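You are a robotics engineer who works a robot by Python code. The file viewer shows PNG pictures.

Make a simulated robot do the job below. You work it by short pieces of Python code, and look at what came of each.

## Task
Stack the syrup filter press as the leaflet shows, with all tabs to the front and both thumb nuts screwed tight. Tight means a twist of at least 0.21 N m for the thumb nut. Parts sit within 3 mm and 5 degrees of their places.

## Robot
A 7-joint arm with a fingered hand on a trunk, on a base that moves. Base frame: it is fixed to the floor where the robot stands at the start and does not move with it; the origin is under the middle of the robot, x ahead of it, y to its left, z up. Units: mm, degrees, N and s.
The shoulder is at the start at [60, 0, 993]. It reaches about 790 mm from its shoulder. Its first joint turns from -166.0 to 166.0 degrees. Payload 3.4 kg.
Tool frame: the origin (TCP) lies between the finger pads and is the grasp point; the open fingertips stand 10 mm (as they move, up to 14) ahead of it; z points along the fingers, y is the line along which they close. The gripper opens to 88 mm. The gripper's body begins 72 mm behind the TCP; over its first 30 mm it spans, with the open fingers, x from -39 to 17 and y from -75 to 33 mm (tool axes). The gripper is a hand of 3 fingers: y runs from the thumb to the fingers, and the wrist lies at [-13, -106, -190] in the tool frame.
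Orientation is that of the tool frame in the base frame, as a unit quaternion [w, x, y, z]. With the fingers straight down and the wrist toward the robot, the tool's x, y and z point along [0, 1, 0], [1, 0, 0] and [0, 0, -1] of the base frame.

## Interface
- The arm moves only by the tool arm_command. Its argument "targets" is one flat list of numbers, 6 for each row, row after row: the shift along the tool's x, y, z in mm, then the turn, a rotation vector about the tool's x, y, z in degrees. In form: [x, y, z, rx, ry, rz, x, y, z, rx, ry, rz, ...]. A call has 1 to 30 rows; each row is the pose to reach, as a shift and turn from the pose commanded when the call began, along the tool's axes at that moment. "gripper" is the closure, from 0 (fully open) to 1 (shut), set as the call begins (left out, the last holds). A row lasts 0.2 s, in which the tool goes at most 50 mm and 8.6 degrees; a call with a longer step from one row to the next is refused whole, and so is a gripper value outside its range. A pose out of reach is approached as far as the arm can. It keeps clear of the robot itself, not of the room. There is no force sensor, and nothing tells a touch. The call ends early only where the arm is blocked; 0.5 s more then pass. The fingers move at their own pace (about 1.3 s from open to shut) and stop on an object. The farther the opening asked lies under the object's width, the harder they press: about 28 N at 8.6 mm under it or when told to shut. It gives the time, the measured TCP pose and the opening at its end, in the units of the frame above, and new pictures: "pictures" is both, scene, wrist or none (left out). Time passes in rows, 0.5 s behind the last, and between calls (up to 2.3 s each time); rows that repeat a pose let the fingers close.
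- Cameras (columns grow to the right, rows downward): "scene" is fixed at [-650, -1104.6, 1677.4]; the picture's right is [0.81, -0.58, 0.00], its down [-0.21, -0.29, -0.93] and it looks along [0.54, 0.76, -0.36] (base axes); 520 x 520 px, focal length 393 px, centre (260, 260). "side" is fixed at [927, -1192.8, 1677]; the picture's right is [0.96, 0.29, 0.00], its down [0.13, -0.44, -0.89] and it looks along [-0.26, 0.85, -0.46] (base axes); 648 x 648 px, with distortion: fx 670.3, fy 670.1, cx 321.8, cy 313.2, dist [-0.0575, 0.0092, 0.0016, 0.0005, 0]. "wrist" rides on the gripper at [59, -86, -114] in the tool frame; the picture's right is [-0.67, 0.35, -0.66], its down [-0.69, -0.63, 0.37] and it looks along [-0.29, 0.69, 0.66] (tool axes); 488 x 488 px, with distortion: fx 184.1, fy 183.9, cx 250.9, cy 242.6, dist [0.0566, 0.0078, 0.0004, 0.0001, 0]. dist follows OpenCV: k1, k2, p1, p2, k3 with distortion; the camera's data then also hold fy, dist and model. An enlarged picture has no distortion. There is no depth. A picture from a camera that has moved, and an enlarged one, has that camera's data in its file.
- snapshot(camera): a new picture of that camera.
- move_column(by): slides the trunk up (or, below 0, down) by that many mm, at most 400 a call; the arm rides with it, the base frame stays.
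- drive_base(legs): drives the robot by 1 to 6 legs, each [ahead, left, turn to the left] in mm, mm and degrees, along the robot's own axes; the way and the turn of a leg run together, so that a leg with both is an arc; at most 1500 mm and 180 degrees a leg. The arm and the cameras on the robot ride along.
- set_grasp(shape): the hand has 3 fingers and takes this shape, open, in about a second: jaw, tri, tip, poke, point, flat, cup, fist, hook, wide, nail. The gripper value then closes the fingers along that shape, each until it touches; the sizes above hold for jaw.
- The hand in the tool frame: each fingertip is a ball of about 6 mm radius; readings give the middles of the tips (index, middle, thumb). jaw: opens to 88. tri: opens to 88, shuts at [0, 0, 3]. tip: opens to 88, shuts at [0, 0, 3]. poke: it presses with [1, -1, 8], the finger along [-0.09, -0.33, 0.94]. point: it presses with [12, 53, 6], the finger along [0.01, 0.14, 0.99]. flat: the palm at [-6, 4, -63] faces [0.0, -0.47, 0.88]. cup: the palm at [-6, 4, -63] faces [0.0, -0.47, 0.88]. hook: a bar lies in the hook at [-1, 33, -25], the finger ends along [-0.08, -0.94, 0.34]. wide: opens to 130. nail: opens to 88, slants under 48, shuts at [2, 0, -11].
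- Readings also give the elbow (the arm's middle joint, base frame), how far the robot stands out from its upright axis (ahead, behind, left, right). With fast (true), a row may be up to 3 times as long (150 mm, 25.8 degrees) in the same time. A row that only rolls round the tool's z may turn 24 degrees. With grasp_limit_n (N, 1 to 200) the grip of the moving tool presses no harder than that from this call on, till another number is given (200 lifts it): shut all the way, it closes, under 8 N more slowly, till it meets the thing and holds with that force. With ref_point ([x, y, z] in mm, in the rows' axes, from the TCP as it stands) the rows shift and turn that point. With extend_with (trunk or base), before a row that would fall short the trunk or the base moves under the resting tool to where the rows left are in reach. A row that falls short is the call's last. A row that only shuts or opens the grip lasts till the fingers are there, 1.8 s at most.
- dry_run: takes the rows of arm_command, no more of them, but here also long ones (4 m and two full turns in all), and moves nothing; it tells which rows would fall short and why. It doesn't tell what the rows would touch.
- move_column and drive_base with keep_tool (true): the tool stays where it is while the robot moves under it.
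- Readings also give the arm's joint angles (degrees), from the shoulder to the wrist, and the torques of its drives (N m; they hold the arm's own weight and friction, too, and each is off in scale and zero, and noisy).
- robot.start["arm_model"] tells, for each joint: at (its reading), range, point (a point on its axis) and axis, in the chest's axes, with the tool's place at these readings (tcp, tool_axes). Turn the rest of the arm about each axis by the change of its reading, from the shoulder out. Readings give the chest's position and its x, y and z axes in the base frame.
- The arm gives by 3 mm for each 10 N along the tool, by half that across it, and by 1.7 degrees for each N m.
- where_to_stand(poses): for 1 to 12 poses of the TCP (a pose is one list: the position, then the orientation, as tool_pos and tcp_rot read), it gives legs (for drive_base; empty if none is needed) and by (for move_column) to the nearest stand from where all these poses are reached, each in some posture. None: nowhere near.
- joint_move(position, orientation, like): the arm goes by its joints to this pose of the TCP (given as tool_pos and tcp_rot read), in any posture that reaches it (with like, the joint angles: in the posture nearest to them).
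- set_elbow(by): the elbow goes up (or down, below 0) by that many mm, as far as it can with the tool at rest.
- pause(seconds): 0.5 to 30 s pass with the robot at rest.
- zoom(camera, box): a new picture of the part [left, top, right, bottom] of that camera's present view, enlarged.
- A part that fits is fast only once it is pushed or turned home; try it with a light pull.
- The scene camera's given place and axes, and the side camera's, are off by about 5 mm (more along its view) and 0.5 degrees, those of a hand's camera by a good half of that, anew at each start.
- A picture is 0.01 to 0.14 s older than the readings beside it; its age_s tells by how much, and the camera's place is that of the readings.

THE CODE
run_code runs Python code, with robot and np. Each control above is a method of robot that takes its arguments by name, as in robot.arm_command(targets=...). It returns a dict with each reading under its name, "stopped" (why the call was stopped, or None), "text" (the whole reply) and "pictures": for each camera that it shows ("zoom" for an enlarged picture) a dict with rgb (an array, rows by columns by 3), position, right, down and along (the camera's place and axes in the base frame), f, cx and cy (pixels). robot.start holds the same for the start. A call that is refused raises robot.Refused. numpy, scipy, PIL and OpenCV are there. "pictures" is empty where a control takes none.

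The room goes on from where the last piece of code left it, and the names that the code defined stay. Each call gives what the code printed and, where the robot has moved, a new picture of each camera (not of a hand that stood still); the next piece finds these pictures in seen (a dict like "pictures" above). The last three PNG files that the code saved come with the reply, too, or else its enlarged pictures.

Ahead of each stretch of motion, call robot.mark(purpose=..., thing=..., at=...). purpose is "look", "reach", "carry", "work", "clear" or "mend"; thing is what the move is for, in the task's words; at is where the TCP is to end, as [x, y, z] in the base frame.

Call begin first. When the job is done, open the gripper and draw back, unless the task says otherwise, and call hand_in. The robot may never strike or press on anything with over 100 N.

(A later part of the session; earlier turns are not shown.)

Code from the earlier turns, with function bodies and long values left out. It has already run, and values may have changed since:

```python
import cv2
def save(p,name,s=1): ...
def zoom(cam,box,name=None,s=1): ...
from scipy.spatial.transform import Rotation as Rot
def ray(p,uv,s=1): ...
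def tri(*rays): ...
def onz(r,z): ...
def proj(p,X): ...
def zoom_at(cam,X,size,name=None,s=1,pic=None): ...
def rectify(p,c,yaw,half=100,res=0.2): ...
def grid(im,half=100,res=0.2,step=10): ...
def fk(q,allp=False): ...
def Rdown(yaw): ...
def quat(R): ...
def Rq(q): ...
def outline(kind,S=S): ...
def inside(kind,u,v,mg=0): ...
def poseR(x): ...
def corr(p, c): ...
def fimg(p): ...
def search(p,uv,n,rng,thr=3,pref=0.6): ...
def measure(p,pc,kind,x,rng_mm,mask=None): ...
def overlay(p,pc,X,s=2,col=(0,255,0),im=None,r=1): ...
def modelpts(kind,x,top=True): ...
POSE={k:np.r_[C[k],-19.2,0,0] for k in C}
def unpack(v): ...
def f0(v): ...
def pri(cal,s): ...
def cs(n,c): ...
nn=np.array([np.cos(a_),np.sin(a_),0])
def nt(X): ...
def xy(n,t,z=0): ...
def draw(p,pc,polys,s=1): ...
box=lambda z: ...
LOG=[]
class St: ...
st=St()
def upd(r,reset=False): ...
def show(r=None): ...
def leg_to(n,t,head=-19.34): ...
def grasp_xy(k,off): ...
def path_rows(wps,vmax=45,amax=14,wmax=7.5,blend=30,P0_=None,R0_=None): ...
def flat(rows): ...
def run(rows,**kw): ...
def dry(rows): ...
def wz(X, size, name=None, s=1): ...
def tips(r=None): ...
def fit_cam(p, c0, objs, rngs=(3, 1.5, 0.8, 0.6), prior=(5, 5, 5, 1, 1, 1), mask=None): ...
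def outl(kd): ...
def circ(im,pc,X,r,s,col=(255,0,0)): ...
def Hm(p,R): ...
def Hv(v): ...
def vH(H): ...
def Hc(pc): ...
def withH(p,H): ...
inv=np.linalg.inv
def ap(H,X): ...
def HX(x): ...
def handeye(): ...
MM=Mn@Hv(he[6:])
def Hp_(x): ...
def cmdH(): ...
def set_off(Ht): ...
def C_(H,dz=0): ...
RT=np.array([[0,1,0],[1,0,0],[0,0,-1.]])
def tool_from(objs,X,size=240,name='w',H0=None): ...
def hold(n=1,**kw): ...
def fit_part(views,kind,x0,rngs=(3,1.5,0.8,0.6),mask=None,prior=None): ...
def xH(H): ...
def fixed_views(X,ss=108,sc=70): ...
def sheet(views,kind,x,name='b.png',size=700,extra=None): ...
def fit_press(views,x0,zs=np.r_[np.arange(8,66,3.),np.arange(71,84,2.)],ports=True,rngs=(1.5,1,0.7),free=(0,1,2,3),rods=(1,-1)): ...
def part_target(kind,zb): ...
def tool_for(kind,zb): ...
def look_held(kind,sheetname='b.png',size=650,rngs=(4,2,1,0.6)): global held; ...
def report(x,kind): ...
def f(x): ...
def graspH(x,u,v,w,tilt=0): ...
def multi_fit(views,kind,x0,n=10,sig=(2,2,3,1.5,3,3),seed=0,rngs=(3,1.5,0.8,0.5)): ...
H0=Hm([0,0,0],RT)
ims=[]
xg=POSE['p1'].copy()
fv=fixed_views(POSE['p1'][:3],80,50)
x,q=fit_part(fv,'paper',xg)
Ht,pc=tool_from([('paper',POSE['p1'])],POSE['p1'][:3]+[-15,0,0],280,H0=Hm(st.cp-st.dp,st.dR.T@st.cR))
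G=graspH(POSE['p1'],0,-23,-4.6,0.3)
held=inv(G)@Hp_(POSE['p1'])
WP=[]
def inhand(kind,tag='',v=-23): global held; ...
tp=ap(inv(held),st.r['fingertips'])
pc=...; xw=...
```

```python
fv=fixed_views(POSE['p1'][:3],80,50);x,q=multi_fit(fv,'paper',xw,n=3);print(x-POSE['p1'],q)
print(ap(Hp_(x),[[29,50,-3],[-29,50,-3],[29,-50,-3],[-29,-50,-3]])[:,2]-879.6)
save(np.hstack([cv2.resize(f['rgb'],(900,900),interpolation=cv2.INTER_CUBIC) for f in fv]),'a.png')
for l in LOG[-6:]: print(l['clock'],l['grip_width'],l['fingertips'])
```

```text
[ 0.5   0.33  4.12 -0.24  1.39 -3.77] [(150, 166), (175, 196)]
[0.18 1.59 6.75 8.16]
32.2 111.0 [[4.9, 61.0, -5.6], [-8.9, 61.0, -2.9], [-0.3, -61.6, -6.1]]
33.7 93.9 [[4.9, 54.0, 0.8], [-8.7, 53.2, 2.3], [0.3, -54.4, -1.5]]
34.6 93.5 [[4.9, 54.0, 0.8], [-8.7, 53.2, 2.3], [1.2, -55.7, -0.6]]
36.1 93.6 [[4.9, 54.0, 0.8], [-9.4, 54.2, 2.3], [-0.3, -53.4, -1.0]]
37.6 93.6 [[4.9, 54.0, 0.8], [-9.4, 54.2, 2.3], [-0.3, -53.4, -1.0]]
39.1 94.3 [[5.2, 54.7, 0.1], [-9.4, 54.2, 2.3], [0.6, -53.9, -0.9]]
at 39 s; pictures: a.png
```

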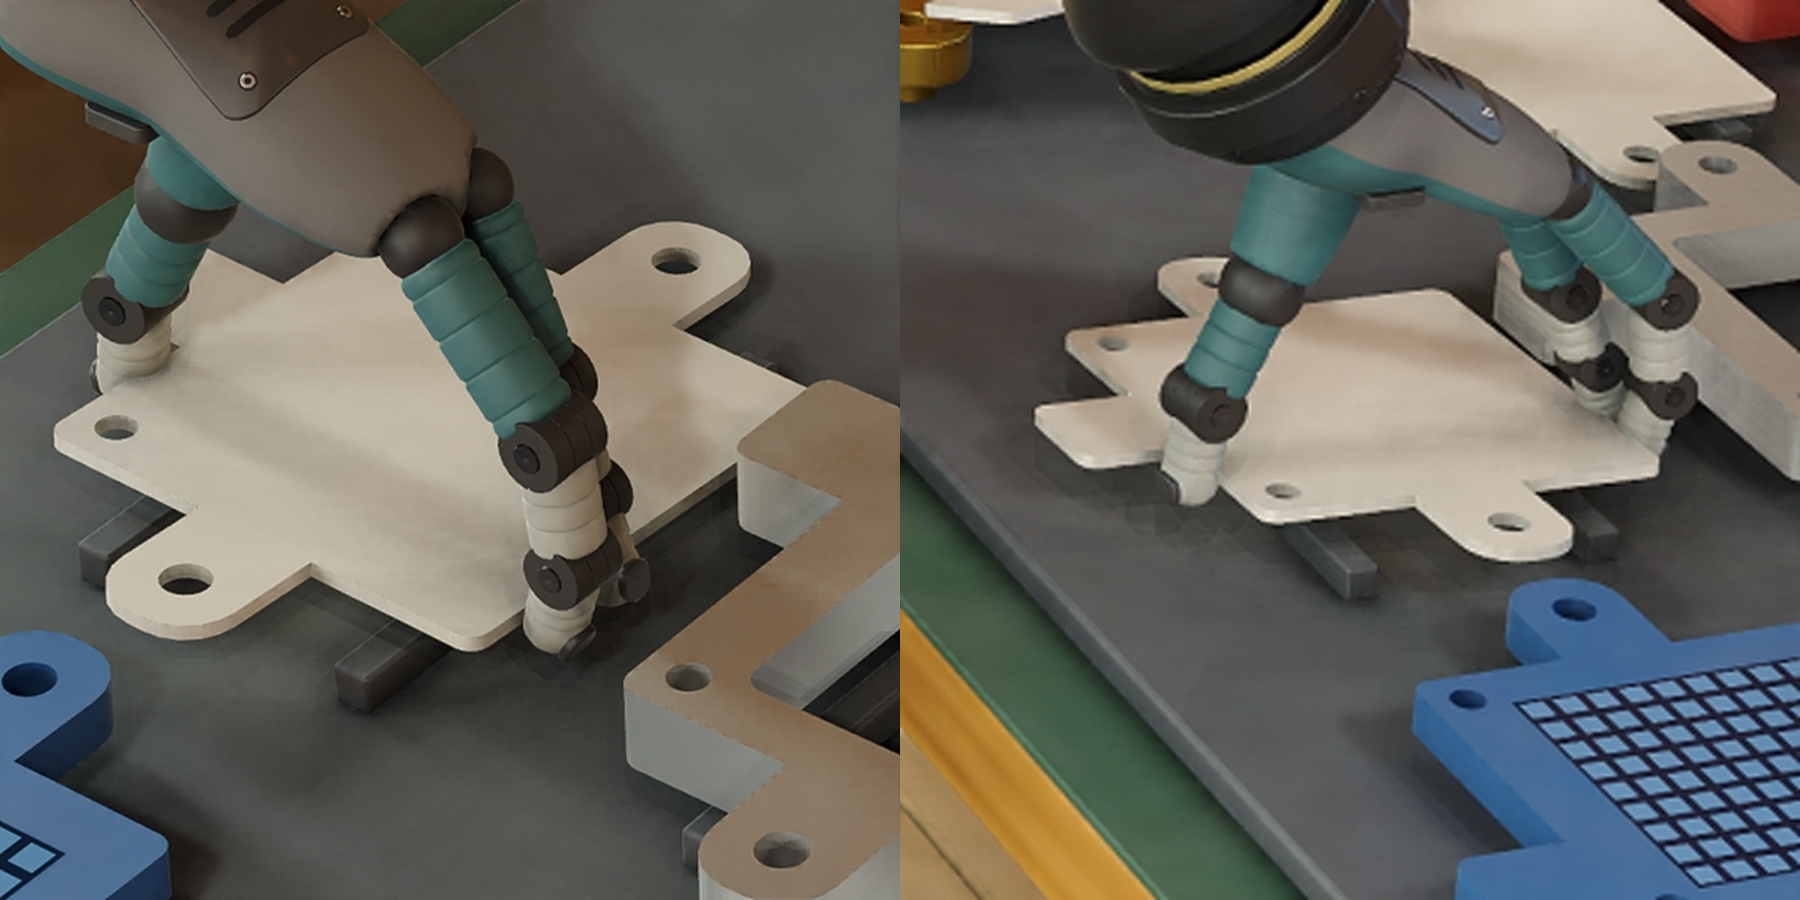

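```python
run(path_rows([(st.cp+[0,0,16],None)],amax=5));inhand('paper','lifted')
for i in range(3):
    upd(robot.pause(seconds=1.5));pc,xw=inhand('paper','wait')
fv=fixed_views(xw[:3],80,50);x,q=multi_fit(fv,'paper',xw,n=3);print(x-POSE['p1'],q)
save(np.hstack([cv2.resize(f['rgb'],(900,900),interpolation=cv2.INTER_CUBIC) for f in fv]),'a.png');show()
```

```text
lifted 40.2 [ -0.7   22.79  -1.14  -0.37   1.29 -12.03] [(94, 134)] tips in part [ 55.48 -17.33  -1.36  55.12 -31.16  -6.56 -53.08 -22.21  -3.88]
wait 41.7 [ -0.24  22.46  -1.75   0.06   1.66 -11.74] [(111, 138)] tips in part [ 54.36 -17.82  -0.82  54.4  -31.46  -5.49 -54.54 -21.49  -3.27]
wait 43.2 [  0.12  22.89  -2.29  -0.22   2.11 -14.25] [(114, 140)] tips in part [ 54.05 -18.16  -0.71  54.17 -31.58  -5.97 -54.44 -22.1   -3.56]
wait 44.7 [  0.23  22.91  -2.42  -0.17   2.07 -14.26] [(109, 138)] tips in part [ 53.92 -18.26  -0.65  54.02 -31.67  -5.91 -54.58 -22.11  -3.41]
[  0.08  -0.21  15.98  -0.24   1.47 -14.24] [(167, 191), (187, 208)]
{'stopped': None, 'clock': 44.7, 'tool_pos': [491.2, -180.9, 899.0], 'grip_width': 93.8, 'fingertips': [[4.9, 54.2, 0.5], [-9.4, 54.2, 2.3], [0.8, -54.3, -1.7]], 'joint angles': [-84.7, -32.8, -119.5, 129.6, -26.0, 5.1, -21.0], 'joint torques': [0.73, 7.5, 2.41, -3.83, 0.08, -0.47, -0.01], 'robot x, y, heading': [167.3, 127.8, -19.3], 'trunk travel left (down, up)': [-566.0, 24.0]}
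 err pos [-0.01 -0.62 -0.09] rot [ 0.01 -0.11 -0.31]
at 45 s; pictures: scene, wrist, side, a.png
```

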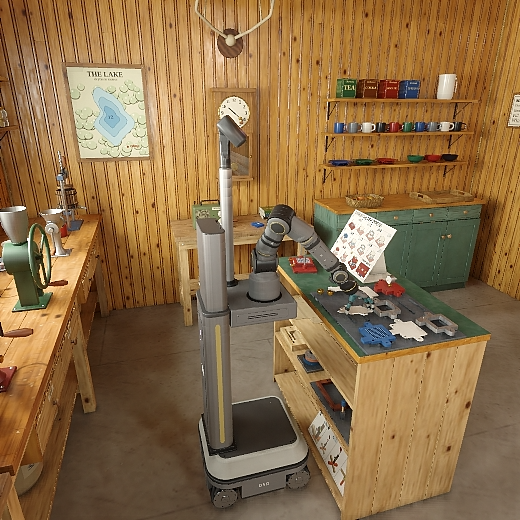

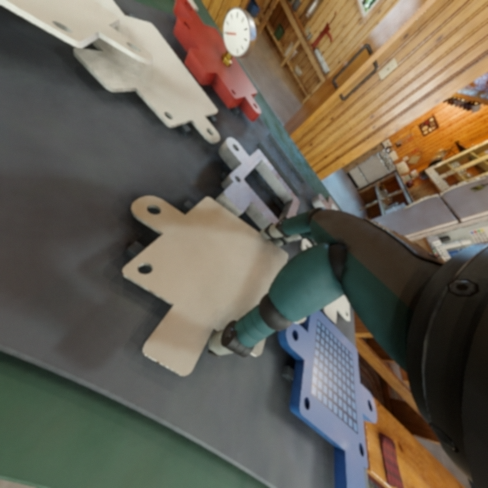

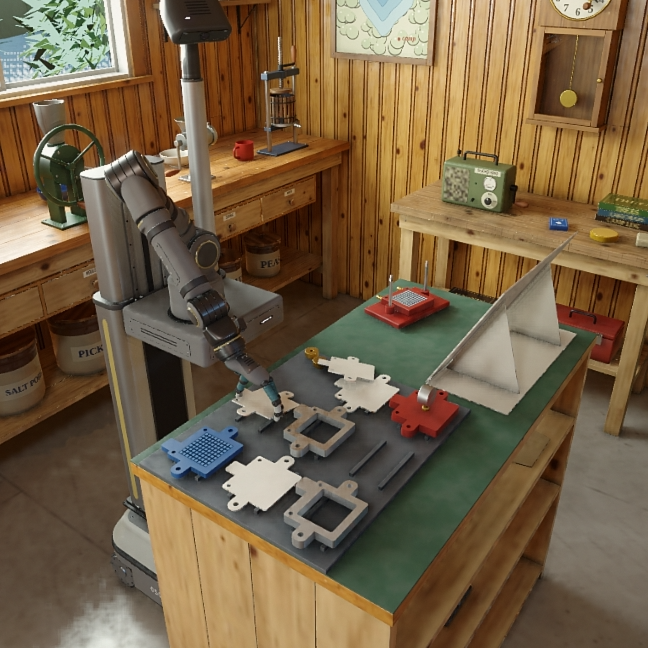

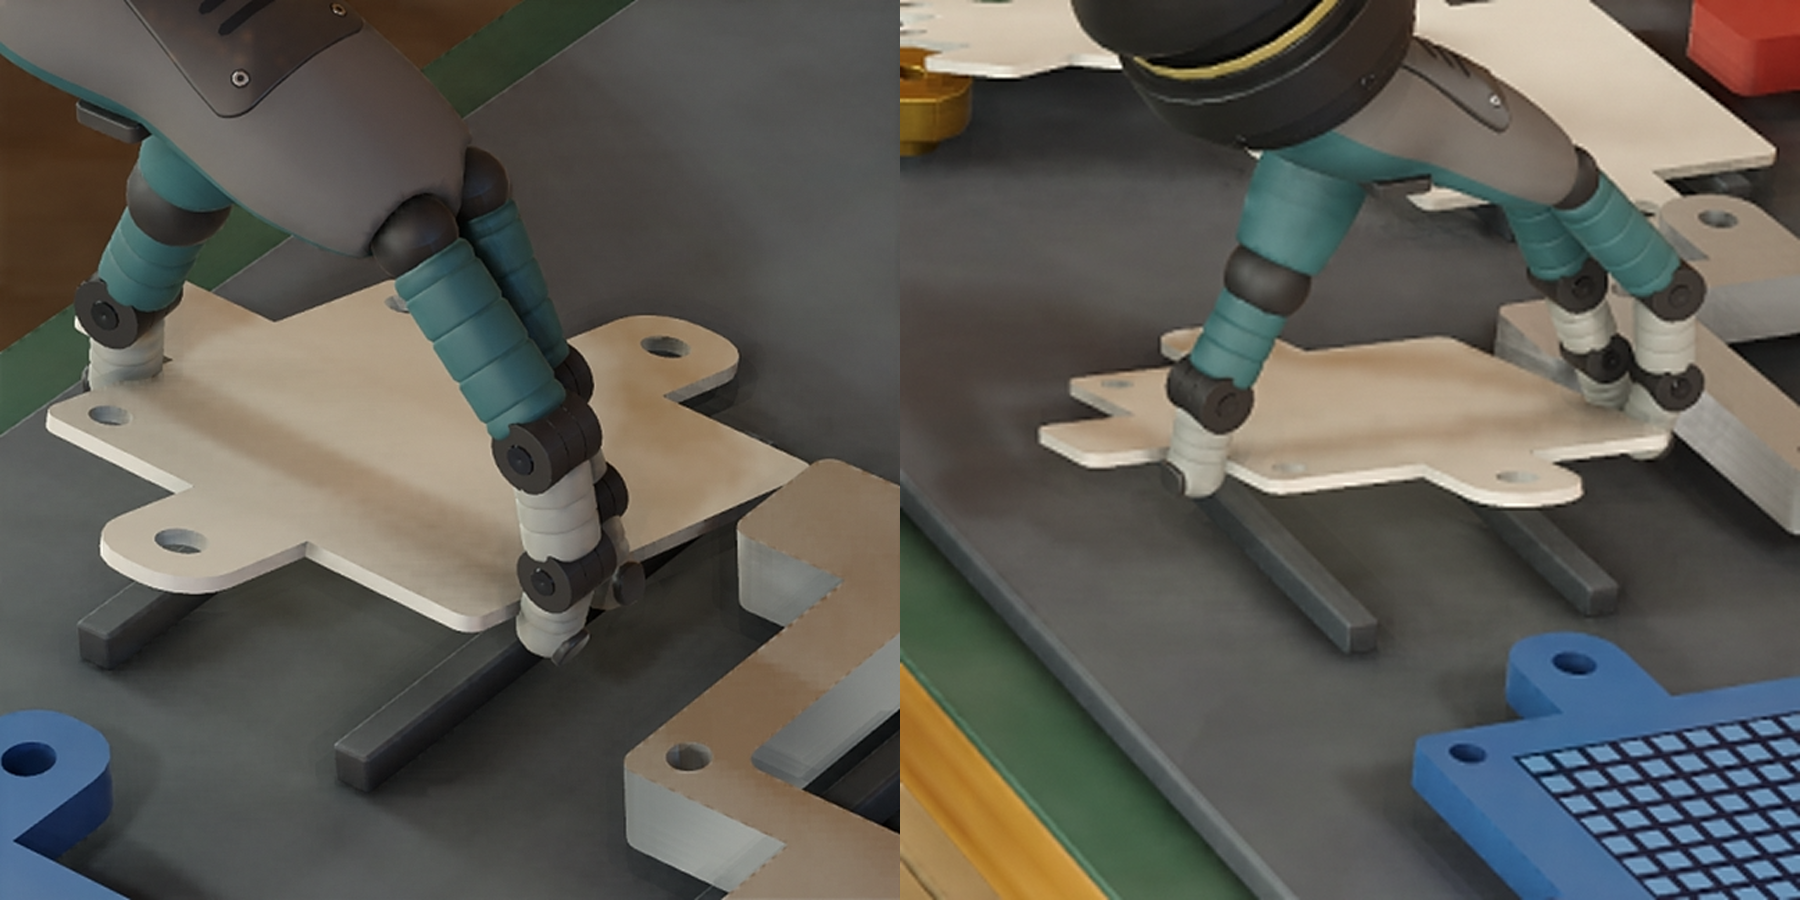

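```python
def graspH(x,u,v,w,tilt=0,roll=0): return Hp_(x)@Hm([u,v,w],Rot.from_euler('xy',[roll,-tilt],degrees=True).as_matrix()@RT)
Ht=Hp_(x)@inv(held);print(st.cp-Ht[:3,3]);set_off(Ht)
G=graspH(POSE['p1'],0,-23,-3.6,1.3,-6)
print(ap(inv(Hp_(POSE['p1']))@G,[[4.9,54.5,-0.3],[-9,54.5,1.2],[0,-54,-1.3]]))
robot.mark(purpose='mend',thing='filter paper',at=[float(v) for v in G[:3,3]])
run(path_rows([C_(G)],amax=5))
hold(1,gripper=0.19)
fv=fixed_views(POSE['p1'][:3],80,50);x,q=fit_part(fv,'paper',POSE['p1']);print(x-POSE['p1'],q)
POSE['p1']=x.copy();POSE['p1'][4:]=0
Ht,pc=tool_from([('paper',POSE['p1'])],POSE['p1'][:3]+[-15,0,0],280,H0=Hm(st.cp-st.dp,st.dR.T@st.cR))
print(st.r['fingertips'],ap(inv(Hp_(POSE['p1']))@Ht,st.r['fingertips']),st.cp-Ht[:3,3])
G=graspH(POSE['p1'],0,-23,-3.6,1.3,-6);print(vH(inv(G)@Ht))
```

```text
[-1.86  4.42 -1.94]
[[ 54.49 -18.1   -2.58]
 [ 54.49 -32.08  -2.62]
 [-54.02 -22.86  -3.53]]
[ 0.87  0.4   0.04  0.03 -0.04 -0.02] [(166, 191), (193, 212)]
[[4.1, 59.3, -3.0], [-8.7, 59.2, -1.1], [-0.7, -58.6, -4.2]] [[ 58.64 -19.31  -0.4 ]
 [ 58.57 -32.24  -0.97]
 [-59.27 -24.11  -1.12]] [-1.92  4.56 -1.4 ]
[-0.71 -0.6   0.64  0.12  0.06 -0.09]
at 48 s; pictures: scene, wrist, side, w.png
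```

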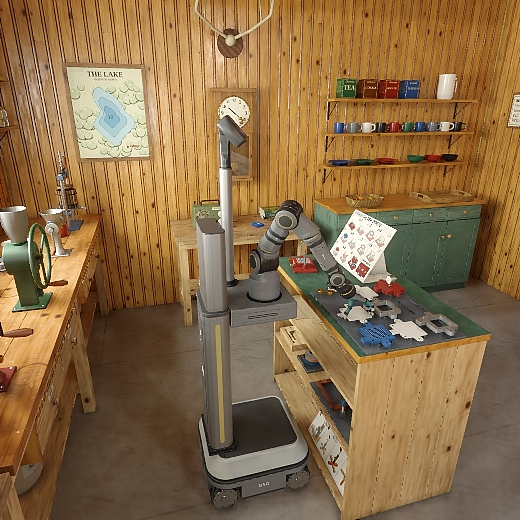

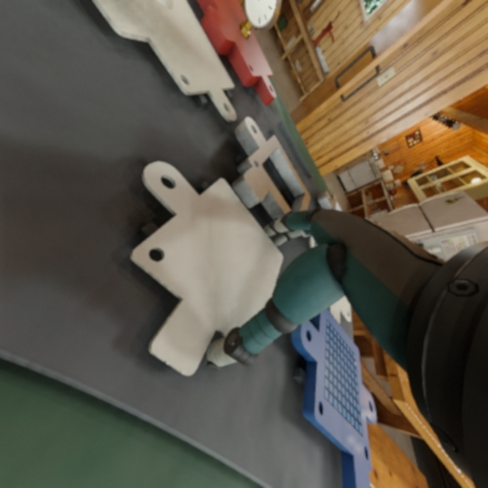

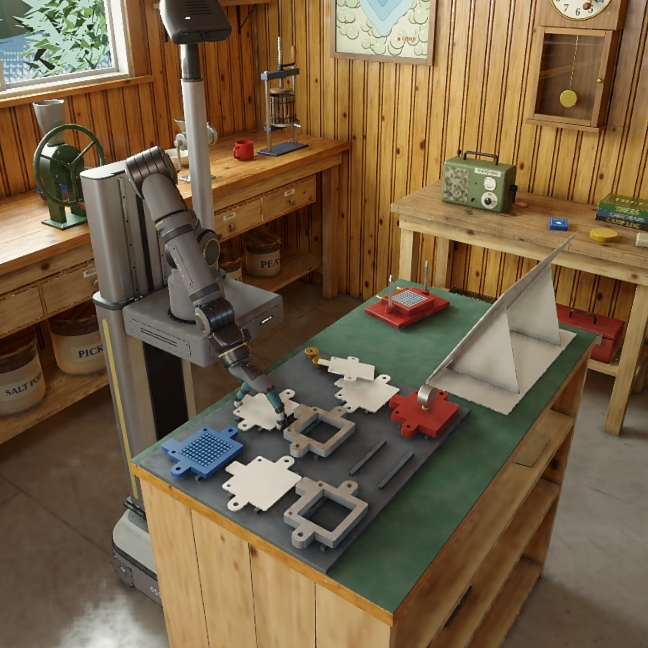

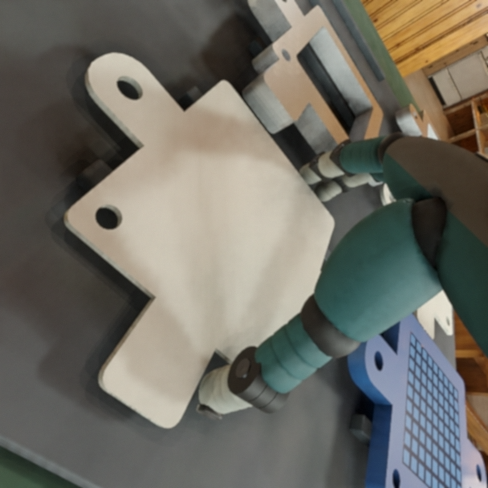

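```python
set_off(Ht);held=inv(Ht)@Hp_(POSE['p1']);WP=[]
hold(3,gripper=0.36,grasp_limit_n=200);show();pc,xw=inhand('paper','closed')
tp=ap(inv(held),st.r['fingertips'])
if np.all(abs(abs(tp[:,0])-54.3)<2):
    robot.mark(purpose='carry',thing='filter paper',at=[float(v) for v in tool_for('paper',0)[:3,3]])
    run(path_rows([(st.cp+[0,0,18],None)],amax=5));inhand('paper','lifted')
    for i in range(3):
        upd(robot.pause(seconds=2));pc,xw=inhand('paper','wait')
fv=fixed_views(xw[:3],80,50);x,q=multi_fit(fv,'paper',xw,n=3);print(x-POSE['p1'],q)
save(np.hstack([cv2.resize(f['rgb'],(900,900),interpolation=cv2.INTER_CUBIC) for f in fv]),'a.png');show()
```

```text
{'stopped': None, 'clock': 48.8, 'tool_pos': [492.5, -180.3, 878.0], 'grip_width': 96.1, 'fingertips': [[5.5, 54.1, -1.3], [-9.0, 54.1, 0.4], [-1.1, -52.9, 0.1]], 'joint angles': [-101.3, -27.4, -135.8, 132.4, -24.9, -5.7, -20.0], 'joint torques': [0.83, 7.92, 1.76, -3.62, 0.09, -0.31, 0.04], 'robot x, y, heading': [167.3, 127.8, -19.3], 'trunk travel left (down, up)': [-566.0, 24.0]}
 err pos [ 1.12 -0.05  0.89] rot [ 0.06 -0.12 -0.2 ]
closed 48.8 [ 0.51 23.24  5.58 -0.06  1.08  5.96] [(125, 154)] tips in part [ 53.67 -17.93  -1.42  53.72 -32.53  -1.61 -53.27 -24.95  -4.11]
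lifted 50.0 [ 1.25 23.96  3.05 -0.92  0.    3.4 ] [(126, 154)] tips in part [ 53.74 -17.77  -0.7   54.18 -32.25  -1.64 -54.17 -23.99  -2.03]
wait 52.0 [ 5.32 20.79 -3.32  1.06 -7.84  4.32] [(26, 47)] tips in part [ 40.79 -17.08  -3.61  40.76 -31.18  -3.05 -52.74 -19.69  11.53]
wait 54.0 [  2.85  19.67  -5.1   -0.69 -12.25   7.28] [(33, 52)] tips in part [ 43.56 -15.09  -5.02  43.91 -29.15  -3.82 -48.39 -18.9   17.65]
wait 56.0 [  3.11  19.71  -5.12  -0.73 -12.09   7.1 ] [(31, 50)] tips in part [ 43.34 -15.08  -4.88  43.7  -29.14  -3.72 -48.67 -19.04  17.53]
[  2.52  -4.13   6.94   0.56 -13.68   0.77] [(17, 39), (27, 62)]
{'stopped': None, 'clock': 56.0, 'tool_pos': [491.9, -180.7, 894.0], 'grip_width': 79.3, 'fingertips': [[4.8, 46.7, 2.6], [-9.3, 47.0, 3.1], [-0.7, -47.9, 0.6]], 'joint angles': [-94.8, -25.7, -128.7, 132.7, -25.6, -2.5, -18.9], 'joint torques': [0.83, 7.45, 1.82, -4.0, 0.05, -0.51, 0.0], 'robot x, y, heading': [167.3, 127.8, -19.3], 'trunk travel left (down, up)': [-566.0, 24.0]}
 err pos [ 0.52 -0.45 -1.11] rot [ 0.03 -0.28 -0.19]
at 56 s; pictures: scene, wrist, side, a.png
```

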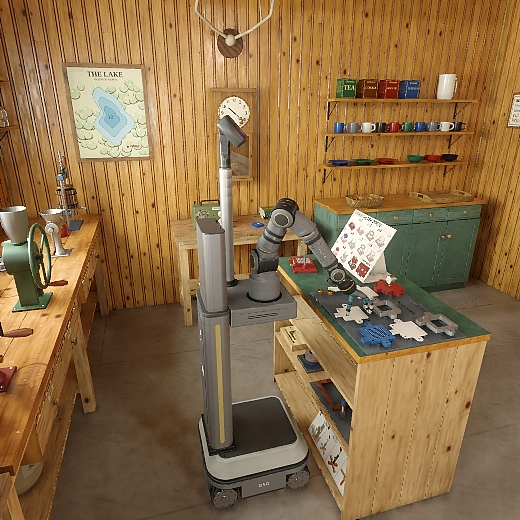

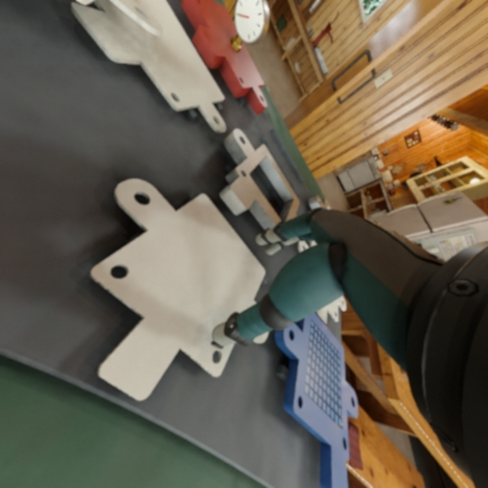

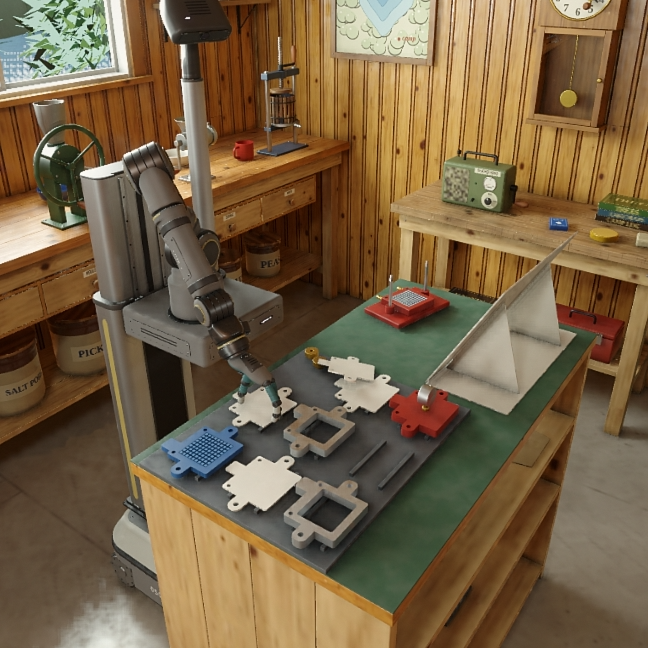

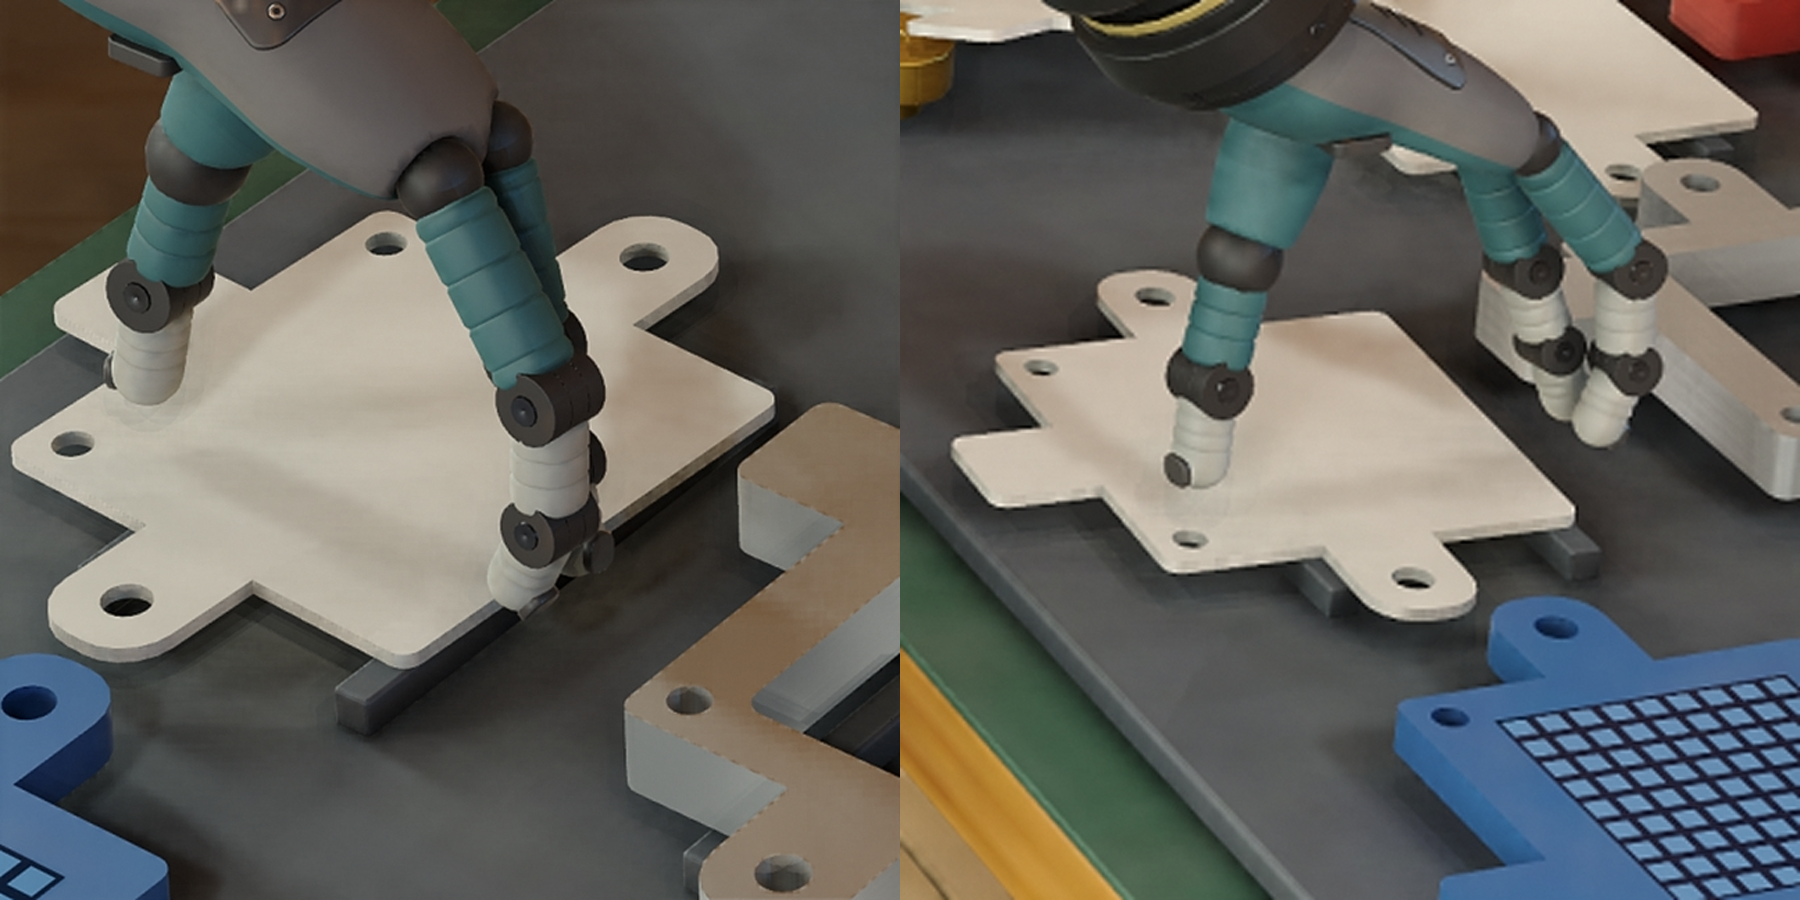

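```python
save(np.vstack([np.hstack([w[j]['rgb'] for w in (WP[0],WP[1],WP[-1])]) for j in(3,4)]),'a.png')
x0=POSE['p1'].copy();x0[:3]+=-20*nn
fv=fixed_views(x0[:3],90,60)
x,q=multi_fit(fv,'paper',x0,n=12,sig=(3,3,0.3,2,0.3,0.3));print(x,nt(x[:3]),q)
sheet(fv,'paper',x,'b3.png')
for l in LOG[-7:]: print(l['clock'],l['grip_width'],l['fingertips'])
```

```text
[ 489.63 -155.62  882.69  -22.34   -0.02   -0.  ] [513.54  15.31 882.69] [(186, 203), (218, 231)]
46.0 93.3 [[5.2, 55.1, 0.4], [-8.0, 53.6, 2.4], [0.8, -54.3, -1.7]]
47.6 105.6 [[4.1, 59.3, -3.0], [-8.7, 59.2, -1.1], [-0.7, -58.6, -4.2]]
48.8 96.1 [[5.5, 54.1, -1.3], [-9.0, 54.1, 0.4], [-1.1, -52.9, 0.1]]
50.0 94.5 [[5.4, 54.7, -1.3], [-9.0, 54.9, 0.5], [1.0, -53.3, 0.4]]
52.0 79.3 [[4.8, 46.7, 2.6], [-9.3, 47.0, 3.1], [-0.7, -47.9, 0.6]]
54.0 79.3 [[4.8, 46.7, 2.6], [-9.3, 47.0, 3.1], [-0.7, -47.9, 0.6]]
56.0 79.3 [[4.8, 46.7, 2.6], [-9.3, 47.0, 3.1], [-0.7, -47.9, 0.6]]
at 56 s; pictures: a.png, b3.png
```

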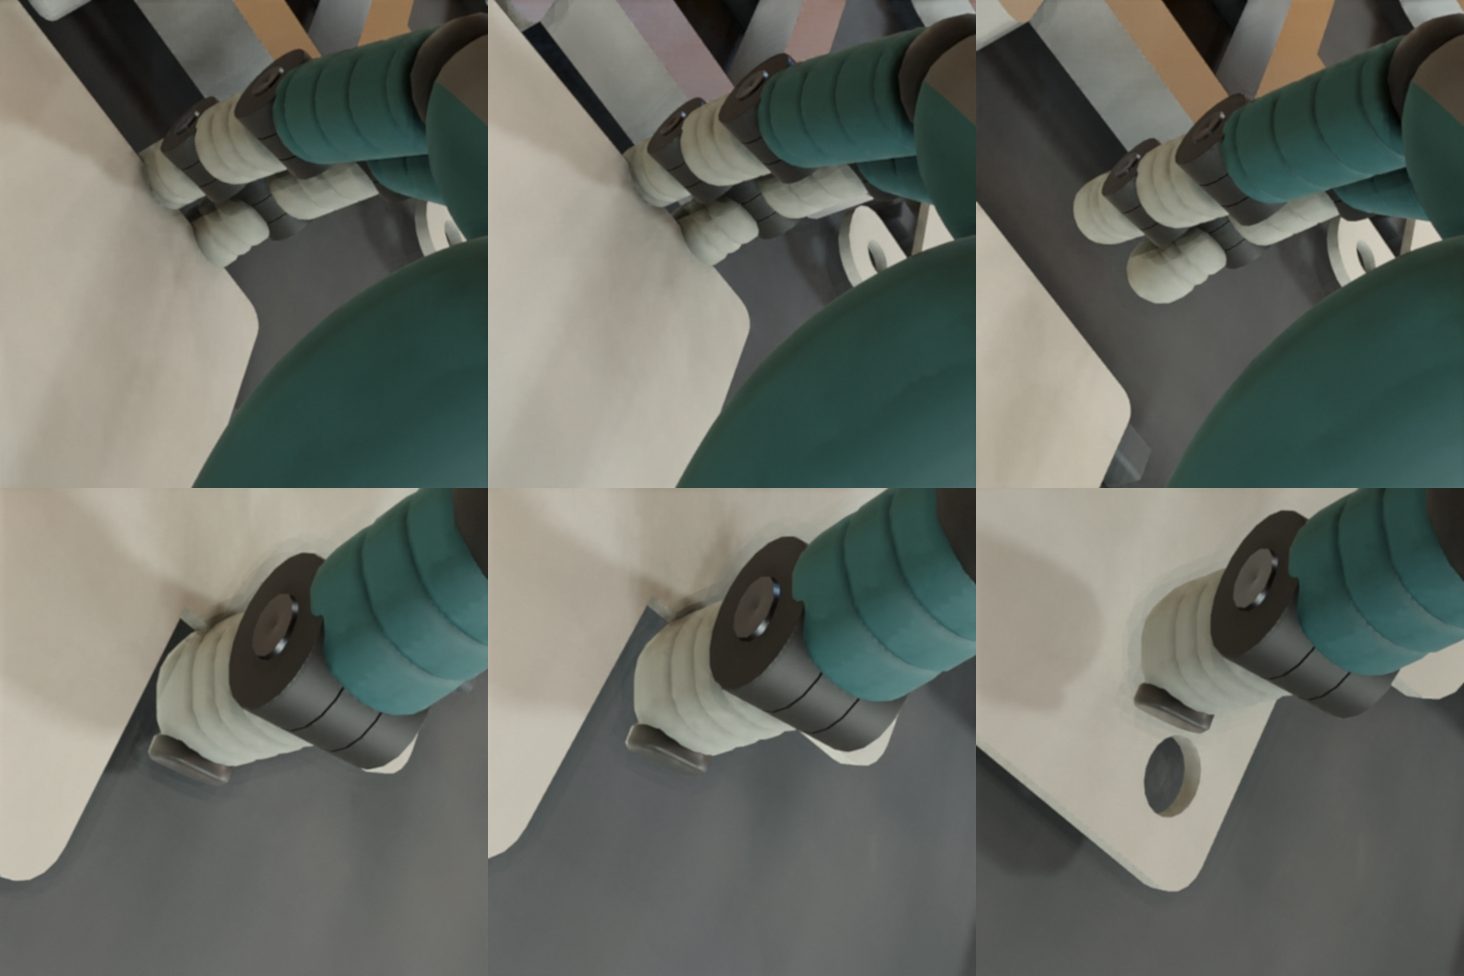

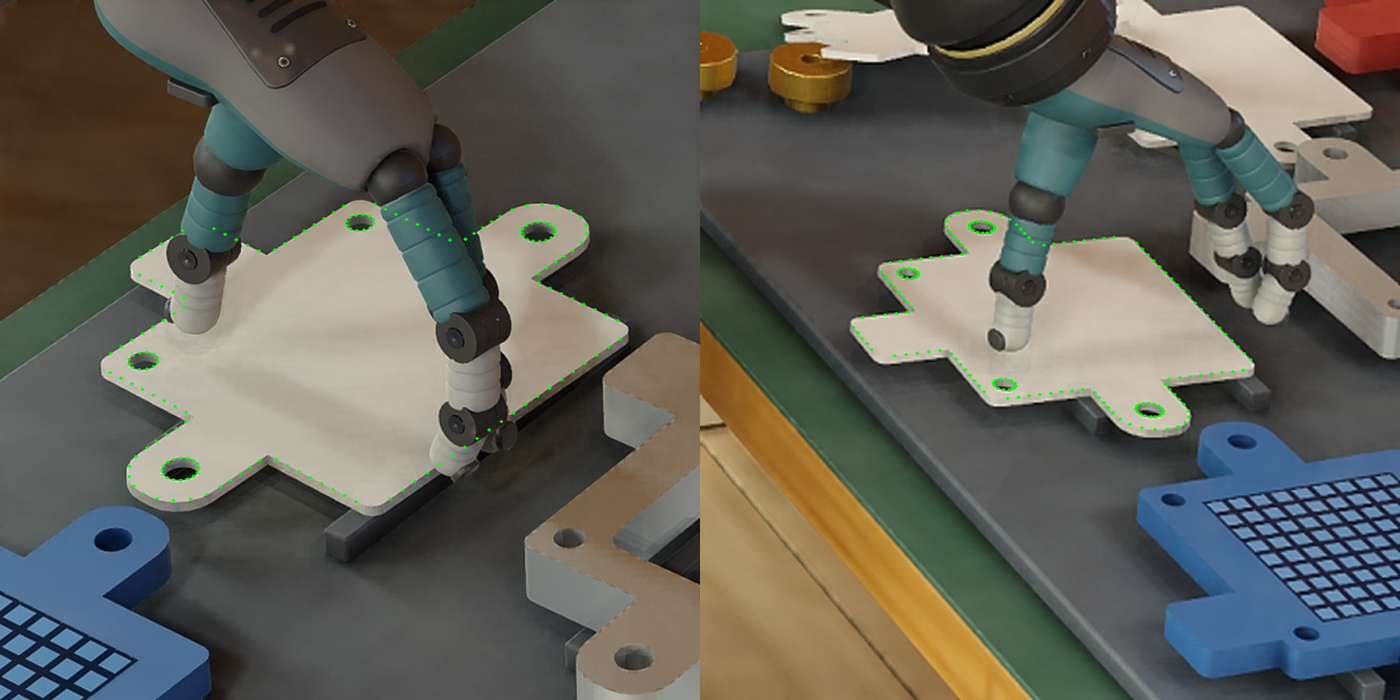

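```python
POSE['p1']=x.copy();POSE['p1'][4:]=0
G=graspH(POSE['p1'],0.2,-23,-4.25,1.96,-5)
robot.mark(purpose='mend',thing='filter paper',at=[float(v) for v in G[:3,3]])
st.dp=np.array([-1.9,4.5,-1.6])
pg,Rg=C_(G)
run(path_rows([(pg+[0,0,15],Rg),(pg,Rg)],amax=4,blend=6),gripper=0.17,grasp_limit_n=8)
Ht,pc=tool_from([('paper',POSE['p1'])],POSE['p1'][:3]+[-15,0,0],280,H0=Hm(st.cp-st.dp,st.dR.T@st.cR))
print(st.r['fingertips'],ap(inv(Hp_(POSE['p1']))@Ht,st.r['fingertips']),st.cp-Ht[:3,3]);print(vH(inv(G)@Ht))
save(overlay(pc,pc,modelpts('paper',POSE['p1']),2),'b.png')
```

```text
[[5.3, 56.9, -0.3], [-9.5, 60.0, -2.4], [0.0, -60.1, -4.3]] [[ 57.37 -17.83  -2.32]
 [ 60.34 -32.36   1.29]
 [-59.72 -22.62  -1.65]] [-2.13  4.69 -1.88]
[-0.11  0.3  -0.26  0.09 -0.5   0.04]
at 57 s; pictures: scene, wrist, side, w.png, b.png
```

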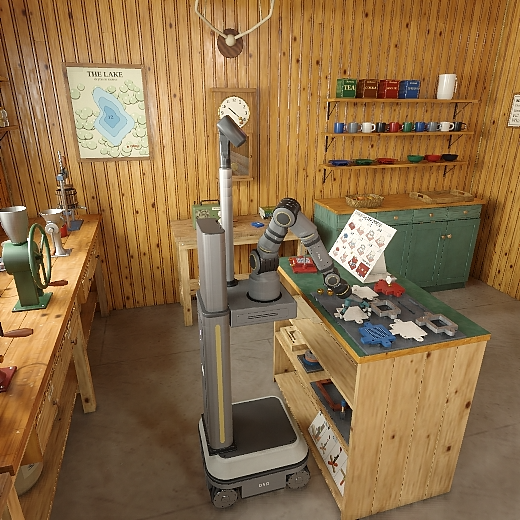

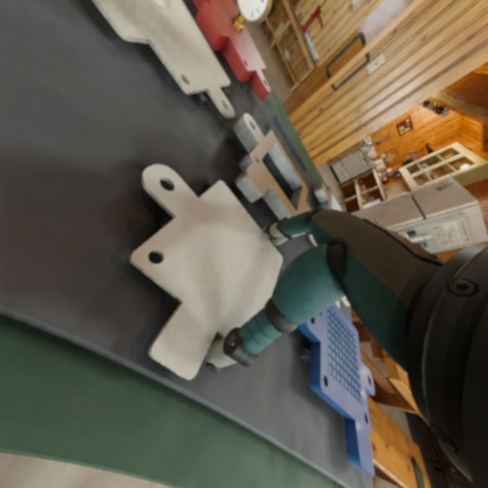

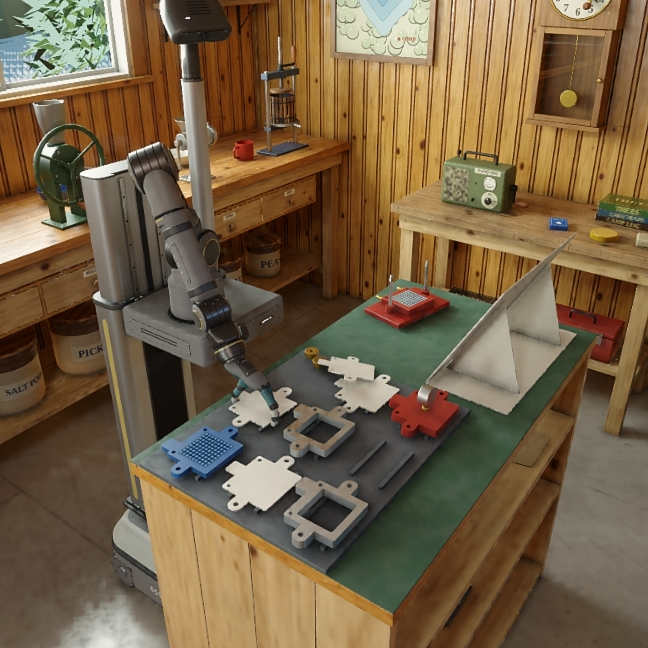

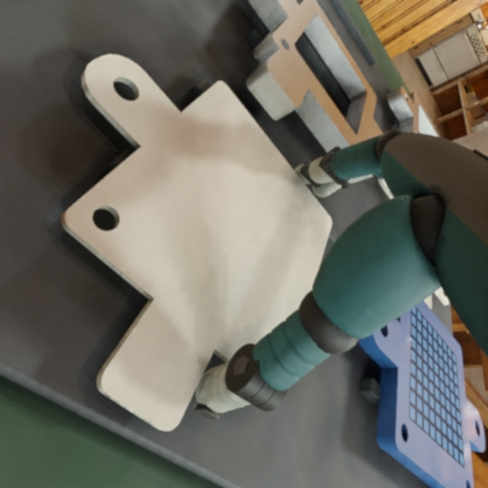

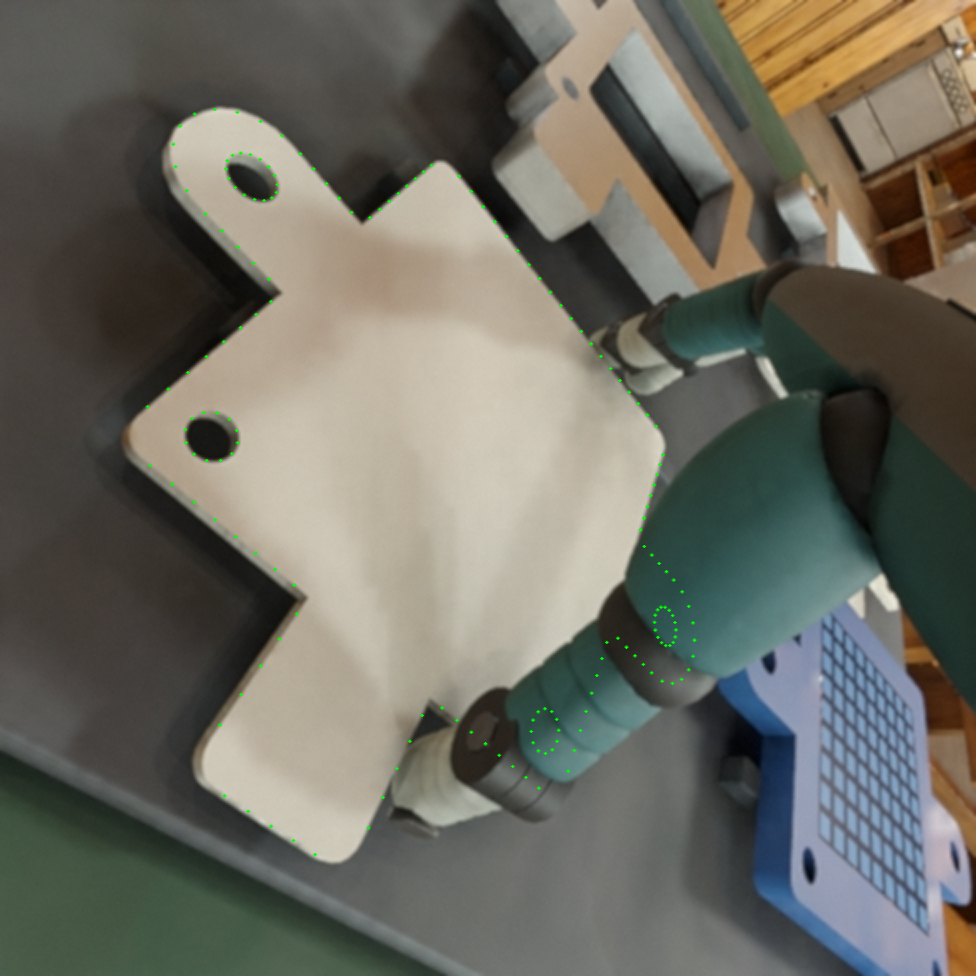

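```python
set_off(Ht);held=inv(Ht)@Hp_(POSE['p1']);WP=[]
hold(4,gripper=0.36,grasp_limit_n=8);show();pc,xw=inhand('paper','closed')
tp=ap(inv(held),st.r['fingertips'])
if np.all(abs(abs(tp[:,0])-54.3)<2):
    robot.mark(purpose='carry',thing='filter paper',at=[float(v) for v in tool_for('paper',0)[:3,3]])
    run(path_rows([(st.cp+[0,0,20],None)],amax=5));inhand('paper','lifted')
    for i in range(2):
        upd(robot.pause(seconds=1.5));pc,xw=inhand('paper','wait')
fv=fixed_views(xw[:3],80,50);x,q=multi_fit(fv,'paper',xw,n=3);print(x-POSE['p1'],q)
save(np.hstack([cv2.resize(f['rgb'],(900,900),interpolation=cv2.INTER_CUBIC) for f in fv]),'a.png');show()
```

```text
{'stopped': None, 'clock': 58.8, 'tool_pos': [480.6, -173.0, 879.4], 'grip_width': 93.3, 'fingertips': [[5.2, 52.2, 0.9], [-9.1, 51.3, 2.2], [-0.6, -57.3, -1.8]], 'joint angles': [-99.6, -24.8, -135.4, 136.6, -22.5, -9.5, -19.4], 'joint torques': [0.76, 6.62, 0.92, -2.03, 0.1, 0.78, -0.06], 'robot x, y, heading': [167.3, 127.8, -19.3], 'trunk travel left (down, up)': [-566.0, 24.0]}
 err pos [ 1.43 -0.53  2.56] rot [-0.59 -0.32 -0.  ]
closed 58.8 [-1.9  22.31  4.58  0.08  2.31  5.5 ] [(123, 164)] tips in part [ 54.25 -17.42  -1.63  53.38 -31.78  -1.59 -55.28 -23.2   -2.81]
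lifted 60.0 [-0.16 22.82 -6.65 -0.32  1.48  5.36] [(52, 97)] tips in part [ 43.28 -16.55   5.34  46.36 -31.35   6.91 -41.38 -23.21   4.77]
wait 61.5 [ 1.71 23.44 -9.13 -0.06  0.86  5.68] [(51, 109)] tips in part [ 45.11 -17.6    8.9   46.43 -31.29   9.68 -49.88 -23.16   8.53]
wait 63.0 [ 1.59 23.39 -9.   -0.11  0.77  5.64] [(53, 110)] tips in part [ 45.26 -17.53   8.68  46.59 -31.22   9.45 -49.73 -23.17   8.45]
[ 0.52 -6.99  7.29  0.41 -1.81  0.69] [(23, 40), (59, 108)]
{'stopped': None, 'clock': 63.0, 'tool_pos': [479.7, -174.0, 897.1], 'grip_width': 79.3, 'fingertips': [[5.0, 46.9, 2.7], [-8.7, 48.2, 3.3], [-0.4, -48.1, 2.2]], 'joint angles': [-91.6, -22.5, -126.9, 136.7, -24.3, -5.2, -17.0], 'joint torques': [0.74, 6.77, 1.67, -3.84, 0.03, -0.52, -0.01], 'robot x, y, heading': [167.3, 127.8, -19.3], 'trunk travel left (down, up)': [-566.0, 24.0]}
 err pos [ 0.53 -1.53  0.26] rot [-0.25  0.18 -0.13]
at 63 s; pictures: scene, wrist, side, a.png
```

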